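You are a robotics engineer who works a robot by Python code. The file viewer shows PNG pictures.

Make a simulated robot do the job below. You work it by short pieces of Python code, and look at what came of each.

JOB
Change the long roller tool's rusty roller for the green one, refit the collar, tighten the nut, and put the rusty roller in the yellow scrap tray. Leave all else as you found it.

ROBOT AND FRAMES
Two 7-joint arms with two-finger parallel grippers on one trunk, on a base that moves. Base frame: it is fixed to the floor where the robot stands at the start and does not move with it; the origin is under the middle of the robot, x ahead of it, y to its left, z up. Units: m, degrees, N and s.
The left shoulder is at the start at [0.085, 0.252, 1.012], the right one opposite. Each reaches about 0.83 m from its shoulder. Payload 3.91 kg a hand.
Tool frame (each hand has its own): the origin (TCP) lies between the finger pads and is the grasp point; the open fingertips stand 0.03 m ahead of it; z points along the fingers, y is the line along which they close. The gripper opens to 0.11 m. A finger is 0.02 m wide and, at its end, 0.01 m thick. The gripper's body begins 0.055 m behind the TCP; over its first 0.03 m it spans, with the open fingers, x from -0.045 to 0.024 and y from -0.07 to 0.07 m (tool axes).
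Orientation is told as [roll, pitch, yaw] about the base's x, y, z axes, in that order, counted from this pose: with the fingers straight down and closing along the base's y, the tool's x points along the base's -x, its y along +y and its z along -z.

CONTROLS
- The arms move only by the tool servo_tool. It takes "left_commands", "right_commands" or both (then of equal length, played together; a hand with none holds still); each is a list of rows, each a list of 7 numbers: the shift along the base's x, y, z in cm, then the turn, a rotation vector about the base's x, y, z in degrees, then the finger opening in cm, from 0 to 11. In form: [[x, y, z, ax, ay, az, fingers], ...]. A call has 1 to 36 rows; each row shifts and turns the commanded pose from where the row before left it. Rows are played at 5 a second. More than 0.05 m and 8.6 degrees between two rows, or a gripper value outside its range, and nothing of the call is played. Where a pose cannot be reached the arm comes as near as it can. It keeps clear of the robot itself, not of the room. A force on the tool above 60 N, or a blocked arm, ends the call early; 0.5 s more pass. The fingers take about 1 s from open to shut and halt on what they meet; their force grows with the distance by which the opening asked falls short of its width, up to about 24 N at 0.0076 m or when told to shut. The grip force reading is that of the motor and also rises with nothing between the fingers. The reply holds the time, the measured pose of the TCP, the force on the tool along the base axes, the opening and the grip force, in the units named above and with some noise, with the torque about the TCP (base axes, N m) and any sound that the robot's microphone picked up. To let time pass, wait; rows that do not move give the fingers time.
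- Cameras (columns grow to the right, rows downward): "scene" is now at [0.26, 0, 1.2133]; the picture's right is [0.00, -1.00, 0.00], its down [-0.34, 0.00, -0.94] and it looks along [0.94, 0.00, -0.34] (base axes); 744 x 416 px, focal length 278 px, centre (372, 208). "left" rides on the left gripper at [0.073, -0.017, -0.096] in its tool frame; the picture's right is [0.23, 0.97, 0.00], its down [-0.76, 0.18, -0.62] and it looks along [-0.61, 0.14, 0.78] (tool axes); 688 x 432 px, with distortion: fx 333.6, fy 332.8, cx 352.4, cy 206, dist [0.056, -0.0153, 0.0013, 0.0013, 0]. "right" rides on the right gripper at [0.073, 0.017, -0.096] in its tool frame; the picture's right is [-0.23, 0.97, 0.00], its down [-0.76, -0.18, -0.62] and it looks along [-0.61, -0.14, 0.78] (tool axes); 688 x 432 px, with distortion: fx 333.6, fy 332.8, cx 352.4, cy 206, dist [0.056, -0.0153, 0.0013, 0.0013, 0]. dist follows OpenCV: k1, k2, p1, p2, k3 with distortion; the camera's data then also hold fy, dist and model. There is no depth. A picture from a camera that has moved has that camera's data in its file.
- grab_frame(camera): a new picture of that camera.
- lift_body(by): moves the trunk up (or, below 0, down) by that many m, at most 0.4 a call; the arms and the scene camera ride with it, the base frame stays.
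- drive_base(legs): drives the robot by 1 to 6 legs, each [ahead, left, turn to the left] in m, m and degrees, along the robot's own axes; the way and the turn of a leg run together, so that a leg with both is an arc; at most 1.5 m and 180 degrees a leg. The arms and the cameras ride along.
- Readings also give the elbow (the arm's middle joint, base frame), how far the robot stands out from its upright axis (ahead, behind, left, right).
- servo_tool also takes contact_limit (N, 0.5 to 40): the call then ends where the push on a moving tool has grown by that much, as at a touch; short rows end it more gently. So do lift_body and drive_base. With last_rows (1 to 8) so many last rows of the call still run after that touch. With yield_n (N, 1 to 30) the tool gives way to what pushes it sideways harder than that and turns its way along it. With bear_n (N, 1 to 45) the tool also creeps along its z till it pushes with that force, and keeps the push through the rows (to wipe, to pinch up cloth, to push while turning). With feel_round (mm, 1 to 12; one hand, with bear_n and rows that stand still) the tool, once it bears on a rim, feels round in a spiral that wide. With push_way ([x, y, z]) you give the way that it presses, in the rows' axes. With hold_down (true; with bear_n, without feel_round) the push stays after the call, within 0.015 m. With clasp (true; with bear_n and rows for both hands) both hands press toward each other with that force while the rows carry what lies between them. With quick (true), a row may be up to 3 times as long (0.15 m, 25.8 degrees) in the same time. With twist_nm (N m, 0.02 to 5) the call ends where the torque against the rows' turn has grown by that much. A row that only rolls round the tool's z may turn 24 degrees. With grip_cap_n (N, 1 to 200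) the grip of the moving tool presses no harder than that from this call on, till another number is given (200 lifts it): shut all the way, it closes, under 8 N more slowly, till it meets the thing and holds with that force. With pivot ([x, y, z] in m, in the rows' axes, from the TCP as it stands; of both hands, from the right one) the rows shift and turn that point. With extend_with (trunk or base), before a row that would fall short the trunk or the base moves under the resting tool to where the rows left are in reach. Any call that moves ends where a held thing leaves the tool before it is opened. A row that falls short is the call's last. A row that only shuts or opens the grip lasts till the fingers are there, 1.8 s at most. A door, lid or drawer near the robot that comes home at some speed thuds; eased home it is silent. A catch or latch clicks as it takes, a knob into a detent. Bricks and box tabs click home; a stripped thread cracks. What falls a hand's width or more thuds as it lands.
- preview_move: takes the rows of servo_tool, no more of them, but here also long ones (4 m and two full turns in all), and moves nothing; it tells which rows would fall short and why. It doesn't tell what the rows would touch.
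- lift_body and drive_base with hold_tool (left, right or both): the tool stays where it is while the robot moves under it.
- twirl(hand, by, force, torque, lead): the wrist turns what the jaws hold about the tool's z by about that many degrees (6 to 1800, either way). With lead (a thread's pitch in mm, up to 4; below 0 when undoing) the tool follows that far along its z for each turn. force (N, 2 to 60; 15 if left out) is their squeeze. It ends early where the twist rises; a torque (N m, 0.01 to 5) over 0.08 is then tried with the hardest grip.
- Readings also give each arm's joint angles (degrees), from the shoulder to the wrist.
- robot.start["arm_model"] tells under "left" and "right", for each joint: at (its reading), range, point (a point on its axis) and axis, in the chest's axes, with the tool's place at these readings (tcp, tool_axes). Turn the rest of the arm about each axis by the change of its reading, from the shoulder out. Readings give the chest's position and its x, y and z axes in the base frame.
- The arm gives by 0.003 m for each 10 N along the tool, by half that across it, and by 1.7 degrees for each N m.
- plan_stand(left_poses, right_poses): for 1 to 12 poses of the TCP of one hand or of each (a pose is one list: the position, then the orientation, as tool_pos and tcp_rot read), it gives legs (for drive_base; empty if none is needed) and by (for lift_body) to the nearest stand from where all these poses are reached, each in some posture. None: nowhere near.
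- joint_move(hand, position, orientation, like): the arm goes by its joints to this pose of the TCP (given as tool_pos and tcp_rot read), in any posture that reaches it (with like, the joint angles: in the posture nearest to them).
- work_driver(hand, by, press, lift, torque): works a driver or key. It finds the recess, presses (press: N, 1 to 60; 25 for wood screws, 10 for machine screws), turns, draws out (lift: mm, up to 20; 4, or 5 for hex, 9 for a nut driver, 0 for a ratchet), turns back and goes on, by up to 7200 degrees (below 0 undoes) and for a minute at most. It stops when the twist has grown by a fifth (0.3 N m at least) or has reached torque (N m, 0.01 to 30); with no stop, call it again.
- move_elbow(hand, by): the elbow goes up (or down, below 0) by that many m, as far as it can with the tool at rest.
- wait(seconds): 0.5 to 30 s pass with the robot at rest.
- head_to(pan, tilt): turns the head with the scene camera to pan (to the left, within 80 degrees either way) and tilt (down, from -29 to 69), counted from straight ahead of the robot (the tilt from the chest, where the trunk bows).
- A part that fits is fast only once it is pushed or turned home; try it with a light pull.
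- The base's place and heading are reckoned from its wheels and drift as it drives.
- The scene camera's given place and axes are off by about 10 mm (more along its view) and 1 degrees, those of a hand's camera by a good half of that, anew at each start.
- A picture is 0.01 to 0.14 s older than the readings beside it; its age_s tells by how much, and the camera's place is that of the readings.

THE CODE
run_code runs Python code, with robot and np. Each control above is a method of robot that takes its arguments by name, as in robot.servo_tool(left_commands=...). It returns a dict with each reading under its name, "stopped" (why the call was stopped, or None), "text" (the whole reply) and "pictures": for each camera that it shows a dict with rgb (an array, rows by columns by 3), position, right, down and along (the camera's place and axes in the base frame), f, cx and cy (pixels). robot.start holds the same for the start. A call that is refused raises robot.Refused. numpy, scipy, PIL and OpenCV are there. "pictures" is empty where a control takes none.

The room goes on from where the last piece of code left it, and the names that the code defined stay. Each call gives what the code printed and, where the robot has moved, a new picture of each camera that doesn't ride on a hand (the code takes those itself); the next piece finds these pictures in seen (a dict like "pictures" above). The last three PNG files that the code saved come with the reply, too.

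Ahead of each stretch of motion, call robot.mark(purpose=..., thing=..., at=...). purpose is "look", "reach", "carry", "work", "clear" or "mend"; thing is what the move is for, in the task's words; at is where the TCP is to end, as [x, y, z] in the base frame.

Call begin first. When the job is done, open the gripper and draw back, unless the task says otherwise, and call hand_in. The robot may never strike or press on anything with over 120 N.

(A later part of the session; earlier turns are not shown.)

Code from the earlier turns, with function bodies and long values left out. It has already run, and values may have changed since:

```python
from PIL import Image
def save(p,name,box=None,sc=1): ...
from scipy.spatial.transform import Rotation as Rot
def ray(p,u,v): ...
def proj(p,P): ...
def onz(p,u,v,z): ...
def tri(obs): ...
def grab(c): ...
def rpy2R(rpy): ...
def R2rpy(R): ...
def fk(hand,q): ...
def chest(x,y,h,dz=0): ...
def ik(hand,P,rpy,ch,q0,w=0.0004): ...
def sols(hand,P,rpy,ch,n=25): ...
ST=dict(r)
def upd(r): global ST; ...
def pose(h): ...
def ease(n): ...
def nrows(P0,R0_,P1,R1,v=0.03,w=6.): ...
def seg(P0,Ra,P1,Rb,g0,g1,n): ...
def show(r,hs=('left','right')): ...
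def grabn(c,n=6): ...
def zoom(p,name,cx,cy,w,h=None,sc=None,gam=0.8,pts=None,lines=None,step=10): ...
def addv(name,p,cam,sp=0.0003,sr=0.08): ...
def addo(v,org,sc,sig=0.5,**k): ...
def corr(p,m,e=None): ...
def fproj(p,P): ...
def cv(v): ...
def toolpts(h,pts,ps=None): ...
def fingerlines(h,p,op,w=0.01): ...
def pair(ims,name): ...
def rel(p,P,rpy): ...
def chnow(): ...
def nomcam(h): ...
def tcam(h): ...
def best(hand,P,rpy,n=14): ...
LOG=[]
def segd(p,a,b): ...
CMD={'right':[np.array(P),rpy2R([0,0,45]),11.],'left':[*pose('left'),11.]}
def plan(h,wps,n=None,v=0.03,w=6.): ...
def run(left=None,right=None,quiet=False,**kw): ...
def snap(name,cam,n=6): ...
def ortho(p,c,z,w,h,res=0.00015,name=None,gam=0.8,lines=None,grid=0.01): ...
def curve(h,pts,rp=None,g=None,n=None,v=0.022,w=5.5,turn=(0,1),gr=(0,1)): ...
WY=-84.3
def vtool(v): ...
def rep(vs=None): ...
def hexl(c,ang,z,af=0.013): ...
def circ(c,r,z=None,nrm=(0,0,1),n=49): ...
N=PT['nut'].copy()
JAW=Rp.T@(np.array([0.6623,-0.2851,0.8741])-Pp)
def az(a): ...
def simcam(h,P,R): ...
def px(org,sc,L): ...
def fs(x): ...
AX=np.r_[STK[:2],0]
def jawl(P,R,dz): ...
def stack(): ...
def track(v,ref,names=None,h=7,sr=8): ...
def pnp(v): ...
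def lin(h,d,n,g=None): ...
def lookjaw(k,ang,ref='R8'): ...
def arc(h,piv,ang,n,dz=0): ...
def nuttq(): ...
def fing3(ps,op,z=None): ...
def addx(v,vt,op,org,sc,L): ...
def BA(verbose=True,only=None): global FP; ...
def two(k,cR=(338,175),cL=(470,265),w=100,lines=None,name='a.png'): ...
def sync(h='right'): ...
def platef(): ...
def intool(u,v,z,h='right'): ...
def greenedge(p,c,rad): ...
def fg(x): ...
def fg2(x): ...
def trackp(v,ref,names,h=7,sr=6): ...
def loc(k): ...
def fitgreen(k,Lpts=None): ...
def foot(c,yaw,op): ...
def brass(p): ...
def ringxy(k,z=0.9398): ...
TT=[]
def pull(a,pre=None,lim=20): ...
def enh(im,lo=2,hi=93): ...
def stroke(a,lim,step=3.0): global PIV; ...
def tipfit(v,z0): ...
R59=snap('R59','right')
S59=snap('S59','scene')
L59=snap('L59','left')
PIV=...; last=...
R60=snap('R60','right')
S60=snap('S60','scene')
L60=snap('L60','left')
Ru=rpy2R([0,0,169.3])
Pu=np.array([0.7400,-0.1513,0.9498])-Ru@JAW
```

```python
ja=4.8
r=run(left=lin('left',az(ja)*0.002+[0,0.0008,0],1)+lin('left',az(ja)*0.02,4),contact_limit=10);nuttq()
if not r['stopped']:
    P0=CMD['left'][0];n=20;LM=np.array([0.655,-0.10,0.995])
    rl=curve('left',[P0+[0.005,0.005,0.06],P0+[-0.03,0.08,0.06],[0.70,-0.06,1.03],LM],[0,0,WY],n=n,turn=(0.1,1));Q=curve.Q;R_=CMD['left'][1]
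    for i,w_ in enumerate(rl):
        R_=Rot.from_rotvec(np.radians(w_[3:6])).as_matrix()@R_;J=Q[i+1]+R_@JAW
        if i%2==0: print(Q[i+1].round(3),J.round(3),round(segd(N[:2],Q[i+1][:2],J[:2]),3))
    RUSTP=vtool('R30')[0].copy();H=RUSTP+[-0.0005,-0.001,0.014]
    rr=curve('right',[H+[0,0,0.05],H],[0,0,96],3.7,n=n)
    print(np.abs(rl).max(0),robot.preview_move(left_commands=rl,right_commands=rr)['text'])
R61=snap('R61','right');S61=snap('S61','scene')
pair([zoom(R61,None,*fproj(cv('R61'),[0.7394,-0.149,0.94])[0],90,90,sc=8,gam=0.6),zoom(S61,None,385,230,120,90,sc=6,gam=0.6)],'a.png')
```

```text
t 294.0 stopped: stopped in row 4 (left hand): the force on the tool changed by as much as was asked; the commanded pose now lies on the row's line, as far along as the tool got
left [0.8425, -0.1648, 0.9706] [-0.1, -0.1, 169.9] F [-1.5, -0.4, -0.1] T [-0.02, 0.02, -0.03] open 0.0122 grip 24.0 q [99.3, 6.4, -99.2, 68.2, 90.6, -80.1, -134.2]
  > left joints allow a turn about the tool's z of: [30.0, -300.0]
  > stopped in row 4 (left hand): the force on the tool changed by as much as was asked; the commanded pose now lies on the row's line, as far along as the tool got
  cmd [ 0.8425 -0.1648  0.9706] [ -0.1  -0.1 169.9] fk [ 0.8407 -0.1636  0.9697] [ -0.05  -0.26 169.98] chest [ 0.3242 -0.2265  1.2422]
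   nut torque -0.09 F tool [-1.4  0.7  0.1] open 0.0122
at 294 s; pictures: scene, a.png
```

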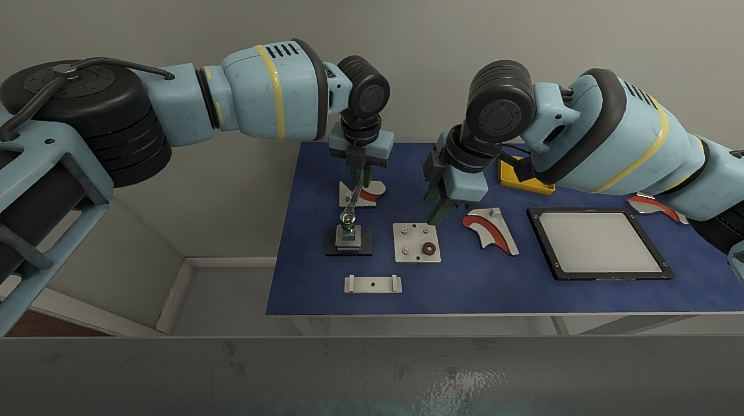

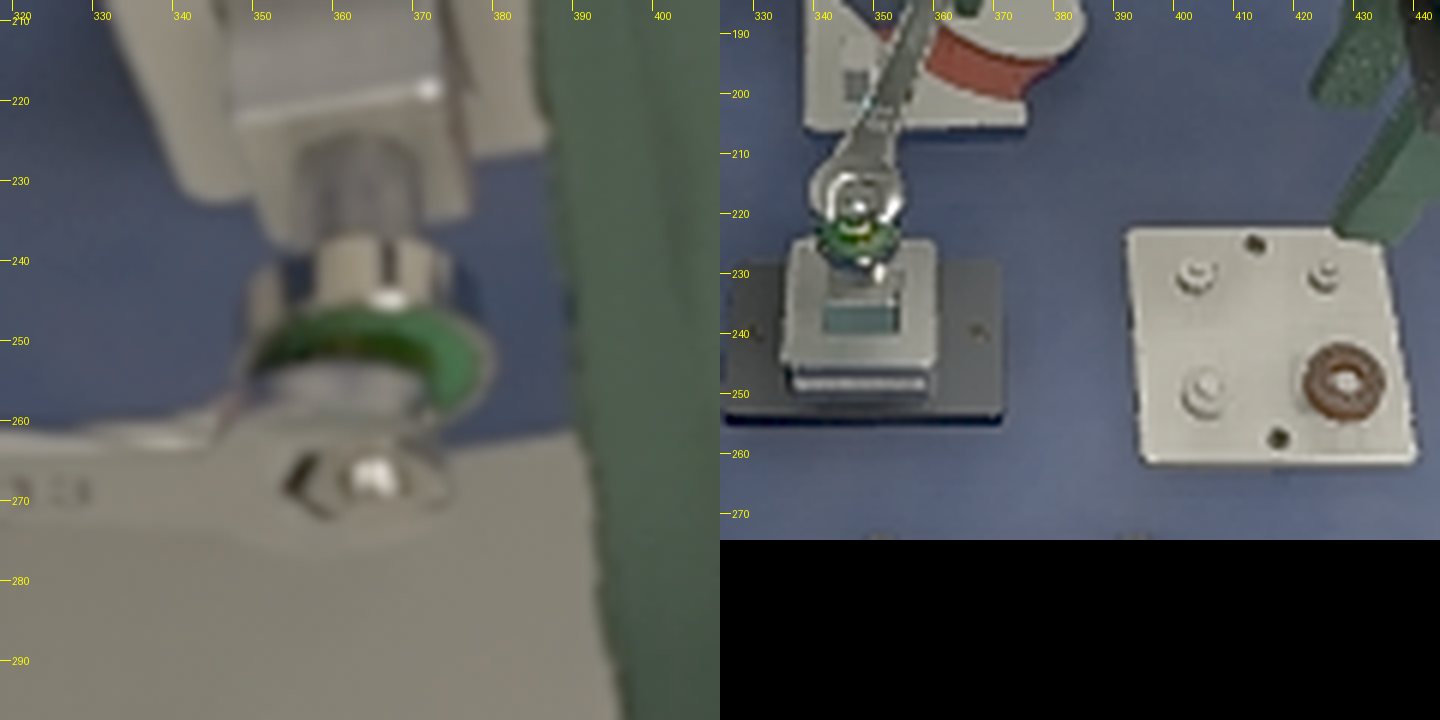

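```python
L61=snap('L61','left');R61=snap('R61','right',16)
pair([enh(ortho(cv(v),AX+[0.004,0,0],0.9545,0.045,0.045,0.00007,None,0.9),5,97) for v in ('R61','S61')],'a.png')
pair([enh(ortho(cv(v),AX+[0.004,0,0],0.9545,0.045,0.045,0.00007,None,0.9),5,97) for v in ('R60','S60')],'b.png')
pair([zoom(cv(v),None,355,155,110,300,sc=3,gam=0.7) for v in ('L8','L60','L61')],'c.png')
```

```text
at 294 s; pictures: a.png, b.png, c.png
```

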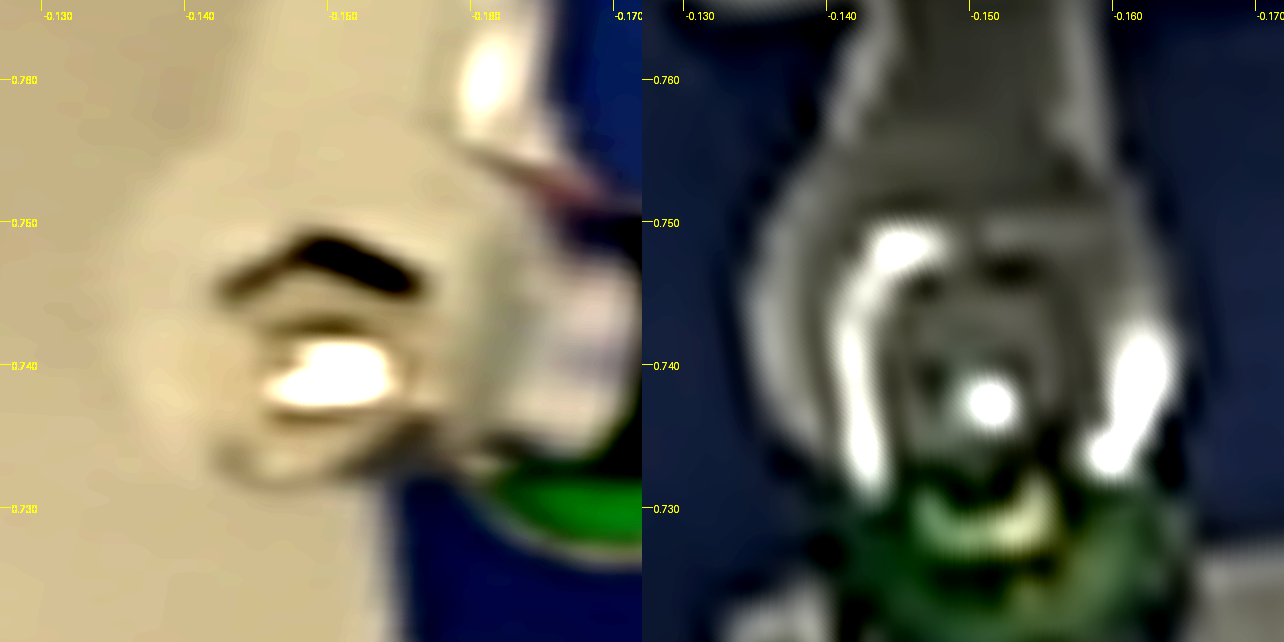

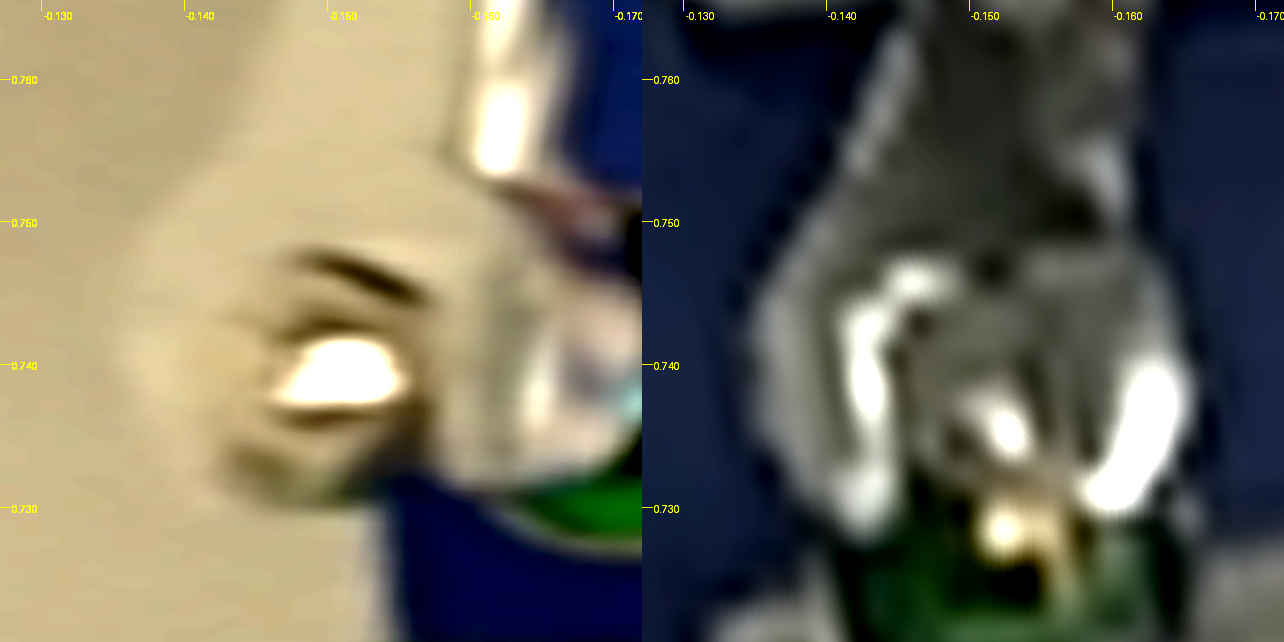

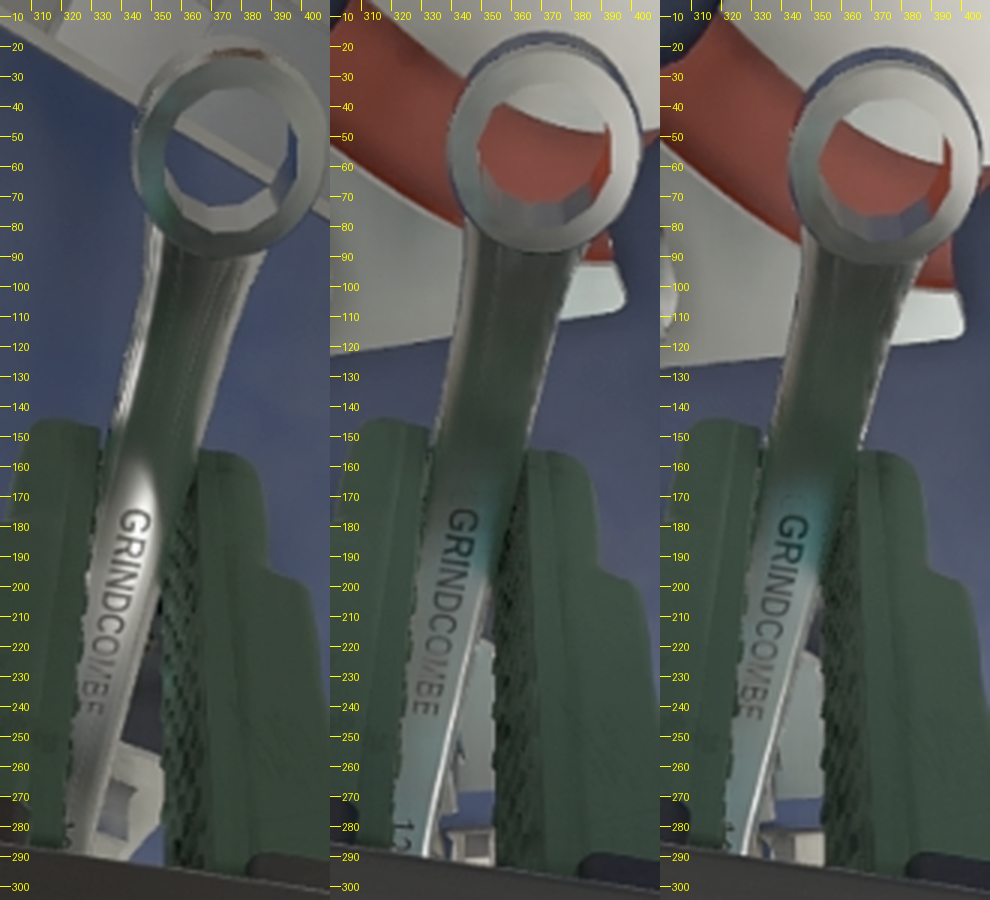

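```python
CMD['left']=[np.array([0.8417,-0.1645,0.9703]),rpy2R([0,0,169.9]),0.]
PIV=np.array([0.7402,-0.1492,0.95])
robot.mark(purpose="mend",thing="the wrench: free its jaw from the nut",at=[0.864,-0.158,0.971])
r=run(left=arc('left',PIV,2.5,3),contact_limit=3.5);nuttq()
L62=snap('L62','left');R62=snap('R62','right')
pair([zoom(cv(v),None,355,155,110,300,sc=3,gam=0.7) for v in ('L8','L61','L62')],'c.png')
```

```text
t 295.3 stopped: None
left [0.8422, -0.1598, 0.9722] [0.2, 0.3, 172.2] F [0.6, 0.3, -0.2] T [0.03, -0.05, -0.04] open 0.0122 grip 24.2 q [99.4, 7.4, -99.0, 69.4, 90.2, -79.6, -131.7]
  > left joints allow a turn about the tool's z of: [40.0, -300.0]
  cmd [ 0.8423 -0.1601  0.9703] [  0.    0.  172.4] fk [ 0.8409 -0.1599  0.9712] [  0.29   0.35 172.25] chest [ 0.324  -0.2265  1.2422]
   nut torque -0.00 F tool [ 0.6 -0.4  0.2] open 0.0122
at 295 s; pictures: scene, c.png
```

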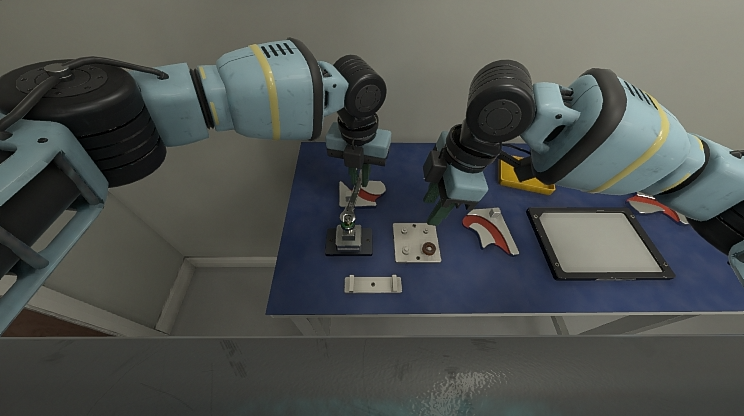

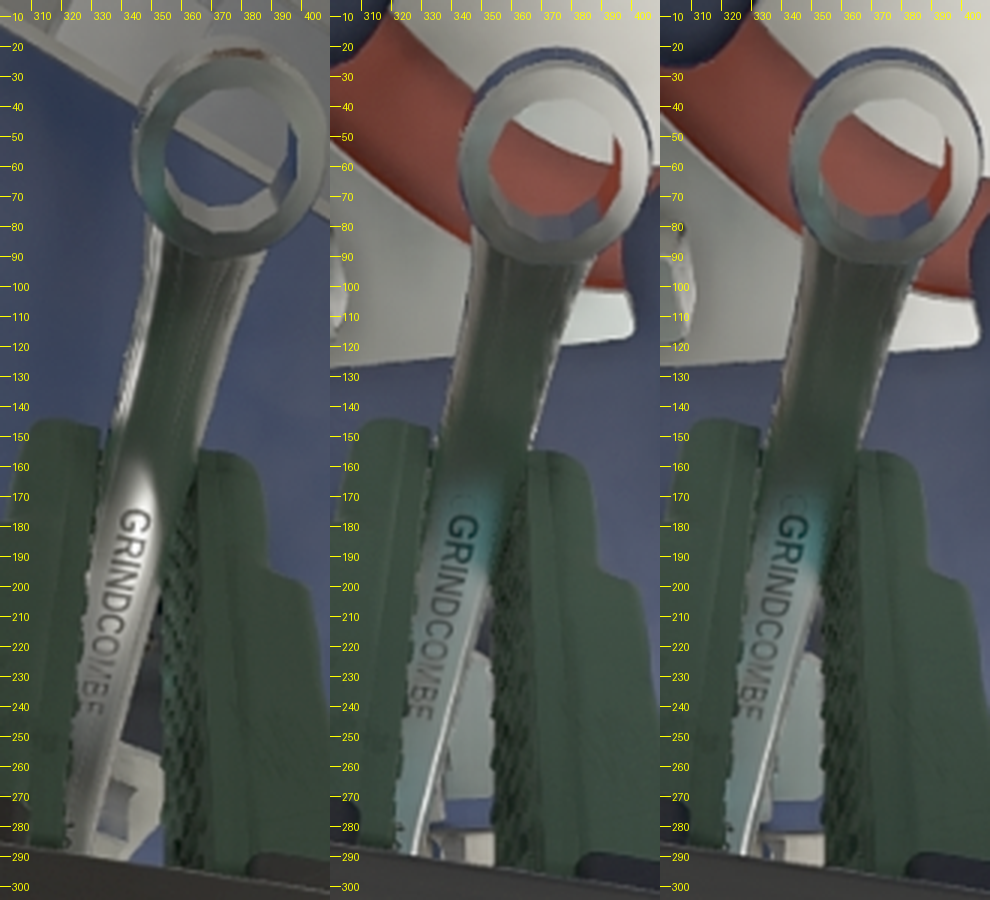

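```python
Rr=Rot.from_rotvec(np.radians(3.5)*az(-7.6)).as_matrix();pv=CMD['left'][0]-[0,0,0.021]
rows=curve('left',[pv+Rr@(CMD['left'][0]-pv)],Rr@CMD['left'][1],n=2)+lin('left',az(7.7)*0.02,6)
r=run(left=rows,contact_limit=6);nuttq()
R63=snap('R63','right');S63=snap('S63','scene');L63=snap('L63','left')
pair([zoom(R63,None,*fproj(cv('R63'),[0.7394,-0.149,0.94])[0],90,90,sc=8,gam=0.6),zoom(S63,None,350,220,60,60,sc=12,gam=0.6)],'a.png')
```

```text
t 296.8 stopped: stopped in row 5 (left hand): the force on the tool changed by as much as was asked; the commanded pose now lies on the row's line, as far along as the tool got
left [0.8446, -0.1615, 0.9715] [-3.3, -0.3, 172.3] F [-1.4, -1.1, 0.1] T [0.0, 0.0, 0.01] open 0.0122 grip 23.8 q [99.8, 5.0, -100.1, 66.8, 89.4, -82.0, -131.7]
  > left joints allow a turn about the tool's z of: [40.0, -300.0]
  > stopped in row 5 (left hand): the force on the tool changed by as much as was asked; the commanded pose now lies on the row's line, as far along as the tool got
  cmd [ 0.8446 -0.1615  0.9715] [ -3.3  -0.3 172.3] fk [ 0.8432 -0.1601  0.9704] [ -3.32  -0.23 172.25] chest [ 0.3237 -0.2265  1.2422]
   nut torque -0.12 F tool [-1.2  1.3 -0.2] open 0.0122
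at 297 s; pictures: scene, a.png
```

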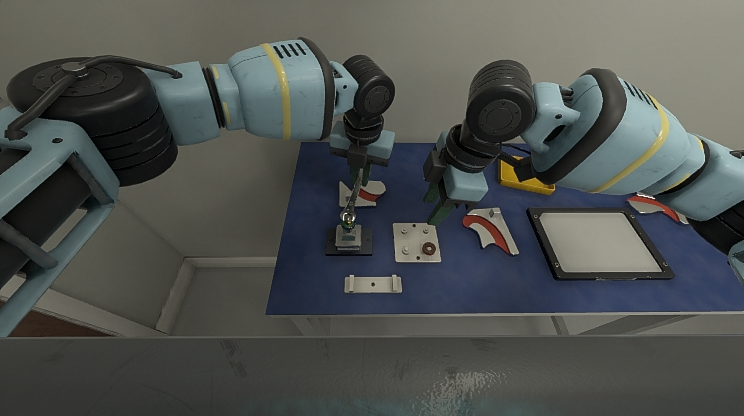

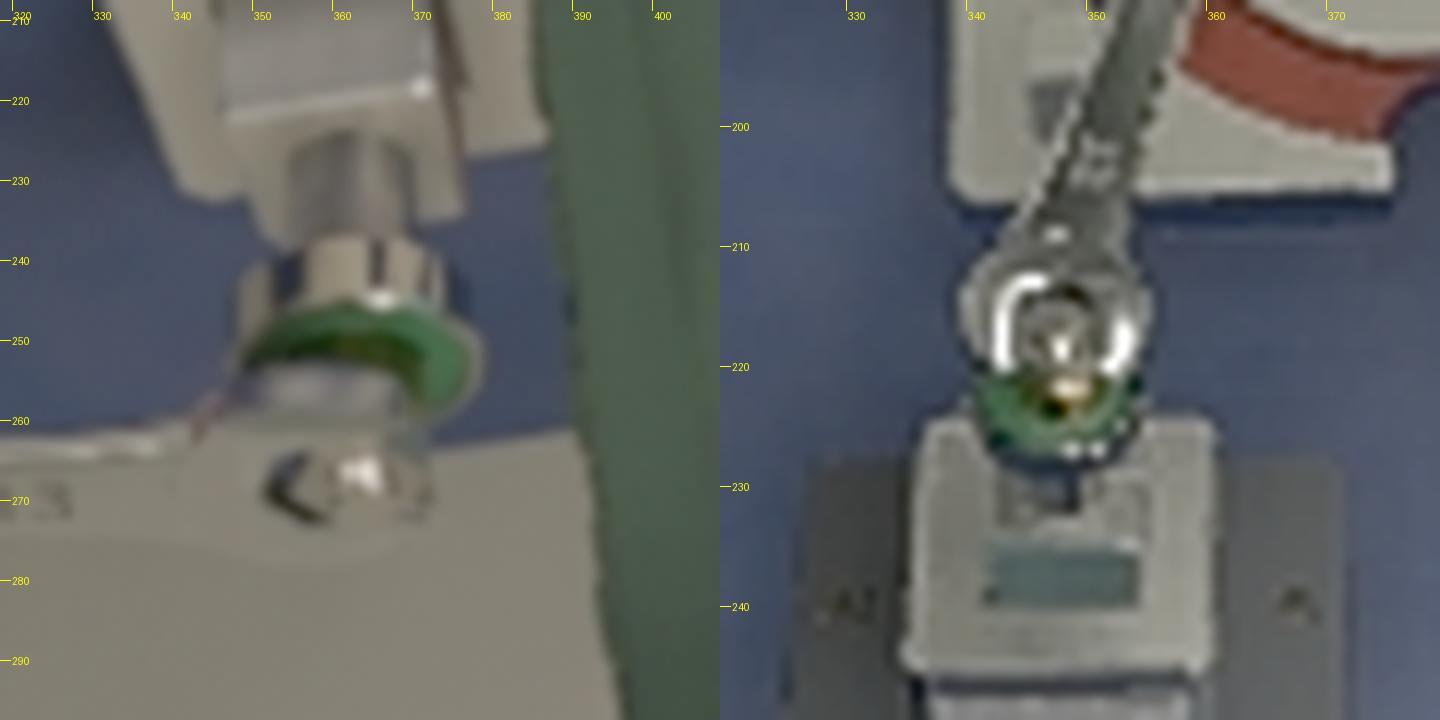

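```python
import inspect
print(CMD['left'][0],R2rpy(CMD['left'][1]),CMD['left'][2])
```

```text
[ 0.8446 -0.1615  0.9715] [ -3.3  -0.3 172.3] 0.0
at 297 s; pictures: none, as the robot has not moved
```

```python
pl=snap('L80','left');pr=snap('R80','right')
save(pl,'l.png',sc=2)
zoom(pr,'r.png',364,255,130,110,gam=0.7)
V=cv('L80');uv=fproj(V,np.array([[0.7394,-0.1492,0.954]]));print(uv)
zoom(pl,'lz.png',uv[0,0],uv[0,1],130,110,gam=0.7)
print({k:v for k,v in ST.items() if k not in('pictures','text')})
```

```text
r.png u=298.5+X/8 v=199.5+Y/8
[[312.4978 322.0632]]
lz.png u=246.5+X/8 v=266.5+Y/8
{'stopped': "stopped in row 5 (left hand): the force on the tool changed by as much as was asked; the commanded pose now lies on the row's line, as far along as the tool got", 'clock': 296.8, 'left_tool_pos': [0.8446, -0.1615, 0.9715], 'left_tcp_rot': [-3.3, -0.3, 172.3], 'left_contact_force': [-1.4, -1.1, 0.1], 'left_torque': [0.0, 0.0, 0.01], 'left_opening': 0.0122, 'left_grip_force': 23.8, 'left_joint angles': [99.8, 5.0, -100.1, 66.8, 89.4, -82.0, -131.7], 'left_elbow': [0.6488, 0.0606, 1.218], 'right_tool_pos': [0.743, -0.3037, 1.0252], 'right_tcp_rot': [0.0, -9.9, 96.2], 'right_contact_force': [-0.3, -0.4, 0.3], 'right_torque': [0.0, -0.01, 0.01], 'right_opening': 0.0373, 'right_grip_force': 0.0, 'right_joint angles': [84.6, 38.0, -72.9, 113.6, 82.1, -91.2, -17.2], 'right_elbow': [0.6594, -0.6299, 1.161], 'trunk travel left (down, up)': [-0.492, 0.023], 'robot x, y, heading': [0.322, -0.229, 6.3], 'stands out': [0.626, 0.28, 0.323, 0.505], 'chest position': [0.3237, -0.2265, 1.2422], 'chest axes': [[0.9701, 0.1051, -0.2189], [-0.1077, 0.9942, 0.0], [0.2177, 0.0236, 0.9757]], 'head pan, tilt': [0.0, 54.1], 'cut short': 'leg 1', "left joints allow a turn about the tool's z of":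 [40.0, -300.0], "right joints allow a turn about the tool's z of": [190.0, -150.0], 'left_mean force': [3.53, 10.95, 0.25], 'right_mean force': [0.17, -0.13, 0.04], 'fingers rolled': 1033.0, 'strokes': 9, 'stopped in row 5 (right hand)': "the force on the tool changed by as much as was asked; the commanded pose now lies on the row's line, as far along as the tool got", 'stopped in row 6 (right hand)': "the force on the tool changed by as much as was asked; the commanded pose now lies on the row's line, as far along as the tool got", 'stopped in row 9 (right hand)': "the force on the tool changed by as much as was asked; the commanded pose now lies on the row's line, as far along as the tool got", 'stopped in row 8 (right hand)': "the force on the tool changed by as much as was asked; the commanded pose now lies on the row's line, as far along as the tool got", 'stopped in row 9 (left hand)': "the force on the tool changed by as much as was asked; the commanded pose now lies on the row's line, as far along as the tool got", 'stopped in row 4 (left hand)': "the force on the tool changed by as much as was asked; the commanded pose now lies on the row's line, as far along as the tool got", 'stopped in row 5 (left hand)': "the force on the tool changed by as much as was asked; the commanded pose now lies on the row's line, as far along as the tool got"}
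at 297 s; pictures: l.png, r.png, lz.png
```

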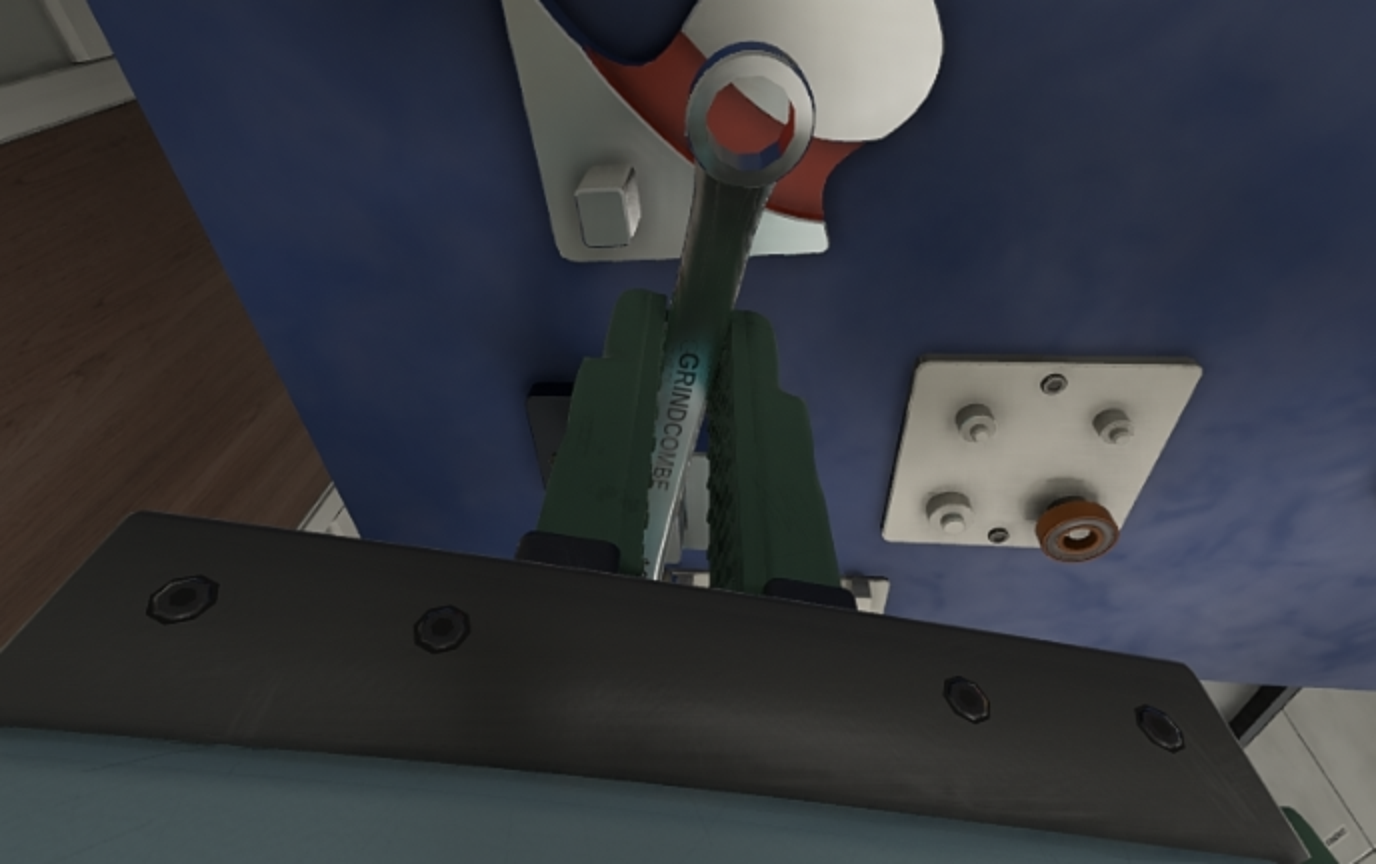

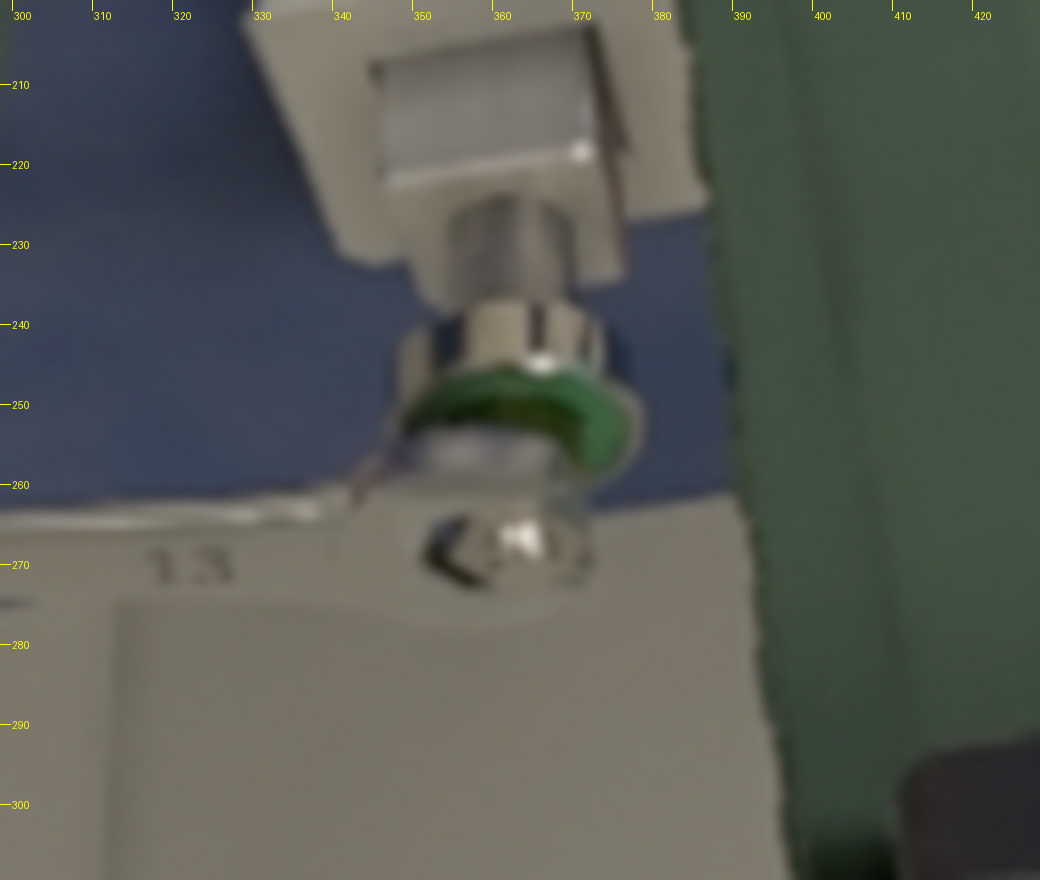

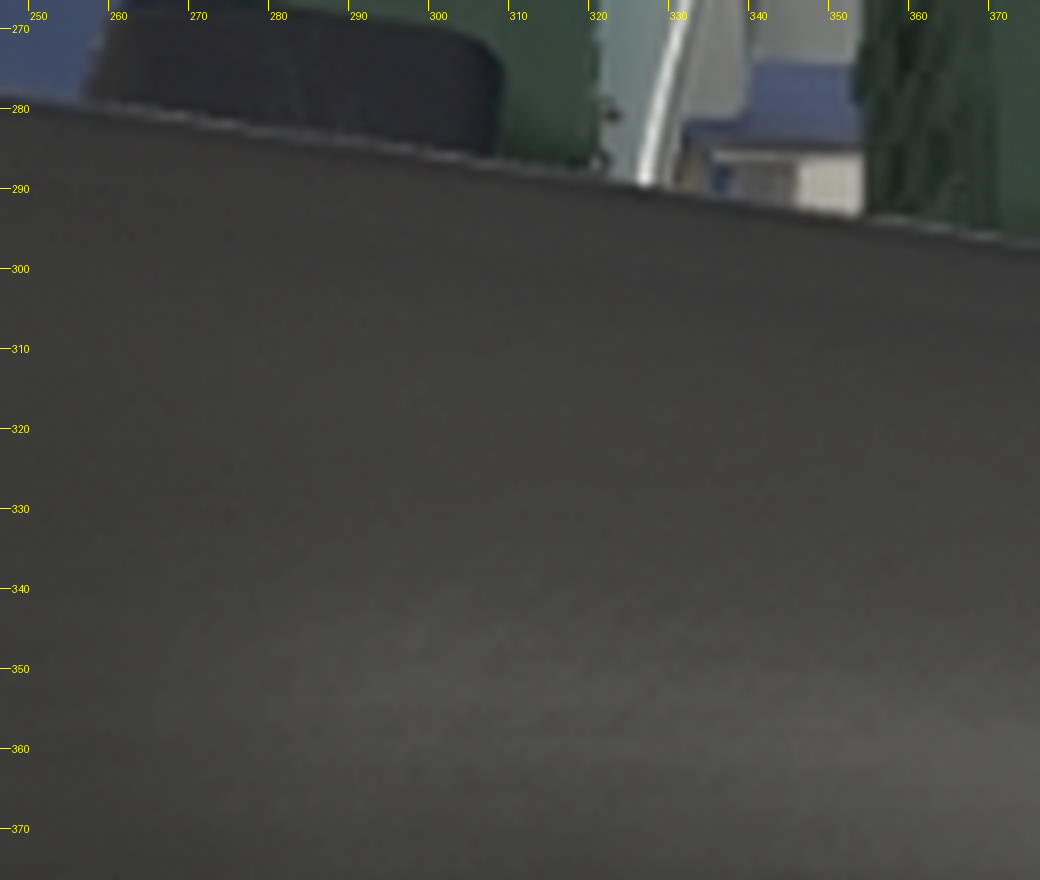

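```python
pr=snap('R80','right',n=24)
V=cv('R80')
o=ortho(V,(0.7394+0.004,-0.1492),0.9535,0.05,0.05,0.00006,None,0.7,grid=0.005)
a=np.array(o).astype(float);g=a.mean(2);lo,hi=np.percentile(g[200:650,150:700],[3,97]);print(lo,hi)
Image.fromarray(np.clip((a-lo)/(hi-lo)*255,0,255).astype(np.uint8)).save('o.png')
for L in LOG[-8:]: print(L['clock'],L['left_tool_pos'],L['left_tcp_rot'],L['left_contact_force'],L['left_torque'],L['left_opening'],L['stopped'])
```

```text
57.0 130.33333333333334
287.6 [0.8359, -0.1187, 0.9716] [-0.4, 0.3, -164.4] [-1.8, 7.5, -0.8] [0.21, -0.03, 0.29] 0.0126 None
288.8 [0.8374, -0.1346, 0.9712] [-0.5, 0.4, -174.2] [0.6, 7.0, 0.7] [0.18, 0.02, 0.34] 0.0127 None
290.4 [0.8386, -0.1516, 0.9707] [-0.6, 0.3, 175.9] [-0.9, 9.6, -1.0] [0.23, -0.03, 0.32] 0.0127 None
291.7 [0.8374, -0.1672, 0.9715] [-0.7, 0.3, 166.7] [3.7, 11.1, 0.4] [0.19, -0.04, 0.39] 0.0125 None
292.8 [0.8382, -0.1634, 0.9714] [-0.1, 0.2, 169.6] [-2.6, 1.7, 1.0] [0.09, 0.12, -0.04] 0.0122 None
294.0 [0.8425, -0.1648, 0.9706] [-0.1, -0.1, 169.9] [-1.5, -0.4, -0.1] [-0.02, 0.02, -0.03] 0.0122 stopped in row 4 (left hand): the force on the tool changed by as much as was asked; the commanded pose now lies on the row's line, as far along as the tool got
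295.3 [0.8422, -0.1598, 0.9722] [0.2, 0.3, 172.2] [0.6, 0.3, -0.2] [0.03, -0.05, -0.04] 0.0122 None
296.8 [0.8446, -0.1615, 0.9715] [-3.3, -0.3, 172.3] [-1.4, -1.1, 0.1] [0.0, 0.0, 0.01] 0.0122 stopped in row 5 (left hand): the force on the tool changed by as much as was asked; the commanded pose now lies on the row's line, as far along as the tool got
at 297 s; pictures: o.png
```

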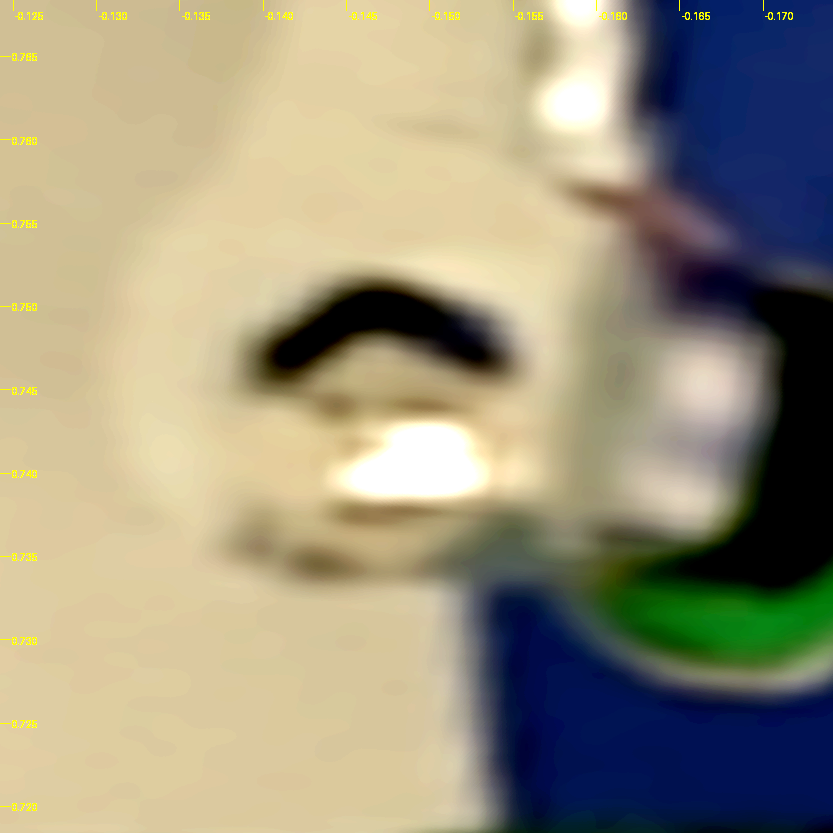

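```python
r=upd(robot.wait(seconds=1.0));print(r['text'])
```

```text
clock: 297.8
left_tool_pos: [0.8463, -0.161, 0.9725]
left_tcp_rot: [-3.4, 0.3, 172.2]
left_contact_force: [-0.1, 0.8, -1.1]
left_mean force: [-1.12, -0.21, -0.66]
left_torque: [-0.04, 0.02, 0.04]
left_opening: 0.0122
left_grip_force: 23.7
left_joint angles: [99.9, 5.1, -100.1, 67.2, 89.1, -81.8, -131.3]
left_elbow: [0.6503, 0.062, 1.2182]
right_tool_pos: [0.7432, -0.3037, 1.025]
right_tcp_rot: [0.0, -9.8, 96.2]
right_contact_force: [-0.1, 1.3, 0.5]
right_mean force: [0.06, 0.02, -0.08]
right_torque: [0.01, -0.01, 0.04]
right_opening: 0.0373
right_grip_force: 0.1
right_joint angles: [84.6, 38.0, -72.9, 113.6, 82.1, -91.2, -17.2]
right_elbow: [0.6594, -0.6299, 1.161]
trunk travel left (down, up): [-0.492, 0.023]
robot x, y, heading: [0.322, -0.2289, 6.3]
stands out: [0.626, 0.28, 0.324, 0.505]
chest position: [0.3239, -0.2265, 1.2422]
chest axes: [[0.97, 0.1051, -0.2191], [-0.1077, 0.9942, 0.0], [0.2179, 0.0236, 0.9757]]
head pan, tilt: [0.0, 54.1]
at 298 s; pictures: scene
```

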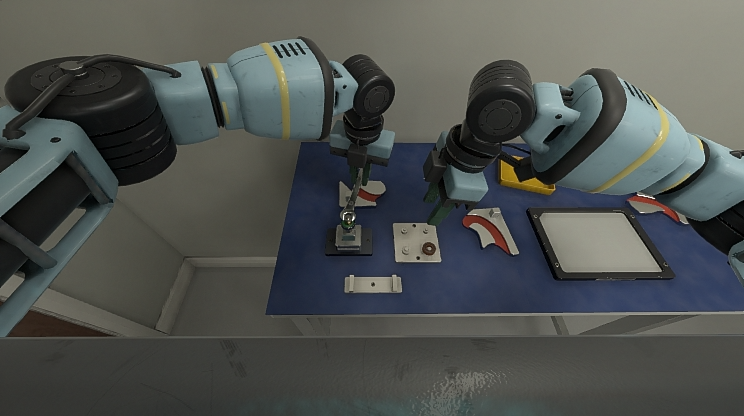

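```python
r=robot.grab_frame(camera='right');print([k for k in r.keys()]);print(r['text'][:600])
```

```text
['stopped', 'text', 'taken', 'pictures']
taken
at 298 s; pictures: none, as the robot has not moved
```

```python
FF=[];TQ=[];PP=[];TR=[]
for i in range(8):
    r=upd(robot.wait(seconds=0.5));FF.append(r['left_mean force']);TQ.append(r['left_torque']);PP.append(r['left_tool_pos']+r['left_tcp_rot']);TR.append(r['right_torque'])
FF=np.array(FF);TQ=np.array(TQ);PP=np.array(PP)
print(FF,TQ,FF.mean(0),TQ.mean(0),TQ.std(0),PP.mean(0),np.mean(TR,0),np.std(TR,0))
Rl=rpy2R(PP.mean(0)[3:]);F=FF.mean(0)-np.array([0,0,-0.6]);print('at nut',TQ.mean(0)+np.cross(-(Rl@JAW),F))
for L in LOG:
    if L['left_opening']<0.014: print(L['clock'],L['left_tool_pos'],L['left_tcp_rot'],L['left_contact_force'],L.get('left_mean force'),L['left_torque'],L['left_opening'],(L['stopped'] or '')[:30])
```

```text
[-0.2025  0.23   -0.6125] [-0.0013 -0.0175 -0.0138] [0.0127 0.0282 0.0187] [  0.8462  -0.1611   0.9724  -3.4      0.3375 172.2   ] [-0.0025 -0.005   0.01  ] [0.0171 0.02   0.0122]
at nut [-0.0061 -0.0207  0.0068]
22.1 [0.6495, -0.1857, 0.8966] [0.0, 0.1, -84.3] [-0.2, 0.6, 0.5] None [0.03, 0.03, 0.01] 0.0126 
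25.8 [0.686, -0.034, 0.9701] [-0.2, 0.1, -68.1] [0.0, 0.1, -0.8] None [0.02, 0.01, -0.01] 0.0125 
26.6 [0.6893, -0.0441, 0.9718] [-0.2, 0.2, -68.1] [0.1, -0.2, -0.9] None [0.02, 0.04, -0.01] 0.0125 
28.7 [0.7005, -0.0594, 0.9727] [-0.2, 0.2, -68.2] [-0.1, 0.8, -2.0] None [0.06, 0.02, 0.0] 0.0125 
29.5 [0.692, -0.0617, 0.9712] [0.1, -0.2, -63.5] [1.1, 1.6, -0.3] None [0.01, -0.06, 0.03] 0.0125 
30.4 [0.6888, -0.065, 0.9722] [-0.2, 0.0, -60.2] [-1.1, 2.1, -0.9] None [0.05, -0.11, -0.01] 0.0125 
31.6 [0.6854, -0.0658, 0.9713] [0.1, -0.1, -58.3] [0.1, 2.7, 1.0] None [0.02, -0.09, 0.09] 0.0125 
32.3 [0.6822, -0.0675, 0.9717] [0.0, 0.3, -56.5] [-0.9, 3.0, 0.3] None [0.01, -0.08, 0.01] 0.0125 
33.0 [0.6801, -0.0705, 0.9727] [0.3, 0.2, -54.5] [-1.7, 3.0, 0.6] None [0.04, -0.04, 0.04] 0.0125 
34.7 [0.6571, -0.0928, 0.9721] [0.1, -0.2, -36.1] [-0.6, 2.4, -0.6] None [0.07, -0.03, 0.05] 0.0125 
37.7 [0.5817, -0.0336, 1.0217] [0.0, -11.7, -80.1] [-0.3, 0.0, -1.4] None [0.0, 0.03, 0.01] 0.0125 
39.9 [0.581, -0.0343, 1.0204] [0.1, -11.8, -80.1] [-0.5, -0.3, -0.8] [-0.03, 0.18, -0.56] [0.04, -0.01, 0.01] 0.0125 
130.8 [0.5809, -0.0344, 1.0206] [0.1, -11.8, -80.1] [-0.6, 0.2, -1.1] None [-0.01, 0.04, 0.02] 0.0125 
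132.7 [0.581, -0.0343, 1.0204] [0.0, -11.8, -80.1] [0.1, 0.1, -0.7] None [0.0, -0.02, 0.01] 0.0125 stopped in row 5 (right hand):
133.3 [0.581, -0.0344, 1.0205] [0.1, -11.8, -80.1] [0.4, -0.2, -0.2] [0.06, 0.02, -0.73] [0.0, 0.01, 0.04] 0.0125 
136.8 [0.581, -0.0343, 1.0205] [0.1, -11.8, -80.1] [-0.7, -0.2, -0.9] None [-0.01, 0.0, 0.03] 0.0125 
137.6 [0.5811, -0.0343, 1.0204] [0.1, -11.8, -80.1] [0.2, -0.6, -1.0] [-0.04, 0.16, -0.54] [0.03, 0.02, 0.01] 0.0125 
138.9 [0.581, -0.0343, 1.0204] [0.1, -11.8, -80.1] [-0.5, 0.7, -0.4] None [-0.04, -0.02, 0.02] 0.0125 
141.5 [0.581, -0.0343, 1.0205] [0.1, -11.8, -80.1] [0.3, 0.3, -0.8] None [0.03, 0.01, 0.0] 0.0125 
143.2 [0.5809, -0.0343, 1.0204] [0.0, -11.8, -80.1] [-0.1, 0.1, -1.2] None [0.04, 0.0, -0.01] 0.0125 stopped in row 6 (right hand):
143.7 [0.581, -0.0343, 1.0205] [0.1, -11.8, -80.1] [0.1, 0.0, -1.2] [-0.06, 0.19, -0.53] [0.03, 0.0, 0.01] 0.0125 
147.0 [0.581, -0.0343, 1.0206] [0.1, -11.8, -80.1] [0.8, -0.4, -0.8] None [0.0, 0.0, 0.0] 0.0125 
148.1 [0.581, -0.0342, 1.0204] [0.0, -11.8, -80.1] [-0.2, -0.1, -1.4] [-0.01, -0.01, -0.65] [0.02, -0.01, 0.01] 0.0125 
149.8 [0.581, -0.0343, 1.0204] [0.1, -11.8, -80.1] [-0.5, 0.3, -0.7] None [-0.04, 0.01, 0.0] 0.0125 
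152.3 [0.5811, -0.0343, 1.0205] [0.1, -11.8, -80.1] [0.1, 0.1, -0.9] None [0.01, -0.01, 0.03] 0.0125 
154.1 [0.5809, -0.0343, 1.0204] [0.0, -11.8, -80.1] [0.4, 0.0, -0.7] None [0.02, 0.01, -0.02] 0.0125 stopped in row 5 (right hand):
154.7 [0.581, -0.0343, 1.0205] [0.1, -11.8, -80.1] [0.7, 0.4, -0.4] [-0.16, -0.03, -0.75] [0.02, 0.0, 0.01] 0.0125 
157.8 [0.581, -0.0343, 1.0205] [0.1, -11.8, -80.1] [0.1, 0.4, -1.4] None [0.01, -0.02, -0.02] 0.0125 
159.2 [0.581, -0.0343, 1.0204] [0.1, -11.8, -80.1] [0.8, -0.2, -1.1] None [0.02, -0.01, 0.02] 0.0125 
160.6 [0.581, -0.0343, 1.0204] [0.1, -11.8, -80.1] [-0.5, 0.4, -0.2] [0.17, 0.13, -0.91] [0.02, -0.01, -0.03] 0.0125 
164.1 [0.581, -0.0343, 1.0205] [0.1, -11.8, -80.1] [0.1, -0.6, -1.3] None [0.04, 0.03, 0.01] 0.0125 
165.3 [0.581, -0.0343, 1.0204] [0.1, -11.8, -80.1] [0.0, -0.5, -1.0] None [0.02, -0.01, 0.02] 0.0125 
166.7 [0.5809, -0.0344, 1.0205] [0.1, -11.8, -80.1] [-0.5, 0.0, 0.6] None [0.06, -0.01, 0.0] 0.0125 stopped in row 5 (right hand):
167.9 [0.581, -0.0344, 1.0205] [0.1, -11.8, -80.1] [0.8, -0.2, -0.3] None [0.05, 0.03, -0.02] 0.0125 
170.4 [0.581, -0.0343, 1.0204] [0.0, -11.8, -80.1] [-0.2, -0.4, -0.4] None [0.02, -0.01, 0.0] 0.0125 stopped in row 9 (right hand):
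170.9 [0.581, -0.0343, 1.0205] [0.1, -11.8, -80.1] [0.7, -0.6, -0.5] [-0.04, -0.04, -0.7] [0.04, 0.0, 0.02] 0.0125 
173.9 [0.581, -0.0344, 1.0205] [0.1, -11.8, -80.1] [0.2, 0.1, -0.7] None [0.04, 0.02, 0.0] 0.0125 
176.0 [0.581, -0.0344, 1.0204] [0.0, -11.8, -80.1] [0.6, 0.7, -1.1] None [0.02, -0.01, 0.0] 0.0125 
177.2 [0.581, -0.0343, 1.0205] [0.1, -11.8, -80.1] [0.4, -0.4, -1.0] None [0.0, -0.04, 0.03] 0.0125 
178.1 [0.581, -0.0343, 1.0205] [0.1, -11.8, -80.1] [-0.6, -0.2, -0.2] [-0.3, -0.14, -1.04] [0.02, -0.01, -0.02] 0.0125 
181.2 [0.581, -0.0344, 1.0205] [0.1, -11.8, -80.1] [1.1, 0.5, -1.0] None [0.04, 0.0, 0.0] 0.0125 
182.8 [0.581, -0.0343, 1.0204] [0.1, -11.8, -80.1] [0.0, 0.7, 0.1] None [0.0, 0.02, 0.02] 0.0125 
185.1 [0.581, -0.0343, 1.0204] [0.0, -11.8, -80.1] [-0.4, -0.3, -0.5] None [0.02, -0.03, 0.03] 0.0125 stopped in row 8 (right hand):
185.7 [0.581, -0.0343, 1.0205] [0.1, -11.8, -80.1] [0.1, -0.2, 0.0] None [0.03, -0.02, -0.05] 0.0125 
188.5 [0.581, -0.0344, 1.0205] [0.1, -11.8, -80.1] [0.3, -1.0, -1.0] None [0.05, 0.0, -0.03] 0.0125 
189.7 [0.581, -0.0343, 1.0205] [0.1, -11.8, -80.1] [0.3, -0.5, -0.9] None [0.03, -0.01, -0.04] 0.0125 
191.0 [0.581, -0.0343, 1.0205] [0.1, -11.8, -80.1] [-0.2, 0.0, -1.5] None [0.0, 0.01, -0.02] 0.0125 
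194.3 [0.581, -0.0343, 1.0204] [0.1, -11.8, -80.1] [0.2, 0.6, -0.5] None [-0.02, 0.03, -0.02] 0.0125 
196.3 [0.581, -0.0344, 1.0205] [0.1, -11.8, -80.1] [0.9, 0.0, -0.6] None [0.03, -0.02, -0.01] 0.0125 
268.0 [0.6714, -0.0529, 0.9705] [0.2, 0.1, -58.6] [0.8, 0.1, -0.4] None [0.02, 0.01, -0.01] 0.0125 
270.1 [0.6845, -0.0632, 0.9711] [0.2, 0.2, -58.6] [-0.3, -1.5, -0.6] None [0.0, 0.01, -0.01] 0.0125 
271.1 [0.6933, -0.0616, 0.972] [-0.1, 0.1, -63.5] [-1.2, 1.1, -1.0] [-1.18, 0.47, 0.22] [-0.05, 0.02, -0.01] 0.0125 
272.1 [0.6972, -0.0586, 0.9727] [-0.1, 0.0, -66.5] [-0.8, 0.7, -0.1] [-0.61, 1.4, -0.25] [-0.03, 0.01, 0.04] 0.0125 
273.1 [0.7025, -0.0578, 0.9712] [-0.1, 0.2, -69.3] [-1.1, 1.4, -0.1] [-0.87, 0.58, 0.13] [-0.03, 0.01, 0.0] 0.0125 
274.1 [0.7069, -0.0539, 0.9726] [0.2, 0.1, -72.6] [-0.2, 1.6, -0.1] [-0.58, 0.46, -0.81] [-0.02, 0.1, 0.0] 0.0125 
275.1 [0.7127, -0.0542, 0.9719] [0.0, 0.3, -75.3] [-0.1, 1.3, -0.8] [-0.56, 1.02, -0.79] [0.02, 0.06, -0.03] 0.0125 
277.8 [0.7564, -0.0503, 0.972] [0.0, 0.3, -101.5] [0.3, 0.3, 0.1] None [-0.03, 0.0, -0.01] 0.0125 stopped in row 9 (left hand): 
278.9 [0.7721, -0.0542, 0.9727] [-0.2, 0.3, -110.3] [-2.7, 3.2, -0.3] None [0.05, 0.01, -0.05] 0.0125 
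279.8 [0.7777, -0.0565, 0.972] [-0.1, 0.4, -115.0] [-2.5, 1.4, 0.4] [-1.86, 2.16, -0.47] [-0.04, 0.14, 0.04] 0.0125 
281.8 [0.7781, -0.0565, 0.9718] [0.0, 0.3, -115.1] [-2.6, 1.2, -1.2] None [-0.02, 0.03, -0.04] 0.0125 
283.0 [0.7944, -0.0642, 0.9713] [-0.2, 0.0, -124.8] [-3.1, 1.5, -0.6] [-2.72, 2.18, -0.66] [0.09, 0.04, 0.08] 0.0125 
284.3 [0.8067, -0.0762, 0.9711] [-0.2, 0.1, -134.9] [-2.6, 4.0, -1.4] [-3.39, 3.85, -0.34] [0.14, 0.07, 0.08] 0.0125 
286.0 [0.8246, -0.0975, 0.9712] [-0.3, 0.2, -150.8] [-3.4, 5.8, -1.2] [-3.56, 5.29, -0.15] [0.18, 0.06, 0.18] 0.0126 
287.6 [0.8359, -0.1187, 0.9716] [-0.4, 0.3, -164.4] [-1.8, 7.5, -0.8] [-1.5, 7.17, -1.55] [0.21, -0.03, 0.29] 0.0126 
288.8 [0.8374, -0.1346, 0.9712] [-0.5, 0.4, -174.2] [0.6, 7.0, 0.7] [0.41, 7.78, 0.59] [0.18, 0.02, 0.34] 0.0127 
290.4 [0.8386, -0.1516, 0.9707] [-0.6, 0.3, 175.9] [-0.9, 9.6, -1.0] [0.19, 10.06, -1.06] [0.23, -0.03, 0.32] 0.0127 
291.7 [0.8374, -0.1672, 0.9715] [-0.7, 0.3, 166.7] [3.7, 11.1, 0.4] [3.53, 10.95, 0.25] [0.19, -0.04, 0.39] 0.0125 
292.8 [0.8382, -0.1634, 0.9714] [-0.1, 0.2, 169.6] [-2.6, 1.7, 1.0] None [0.09, 0.12, -0.04] 0.0122 
294.0 [0.8425, -0.1648, 0.9706] [-0.1, -0.1, 169.9] [-1.5, -0.4, -0.1] None [-0.02, 0.02, -0.03] 0.0122 stopped in row 4 (left hand): 
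295.3 [0.8422, -0.1598, 0.9722] [0.2, 0.3, 172.2] [0.6, 0.3, -0.2] None [0.03, -0.05, -0.04] 0.0122 
296.8 [0.8446, -0.1615, 0.9715] [-3.3, -0.3, 172.3] [-1.4, -1.1, 0.1] None [0.0, 0.0, 0.01] 0.0122 stopped in row 5 (left hand):
at 302 s; pictures: scene
```

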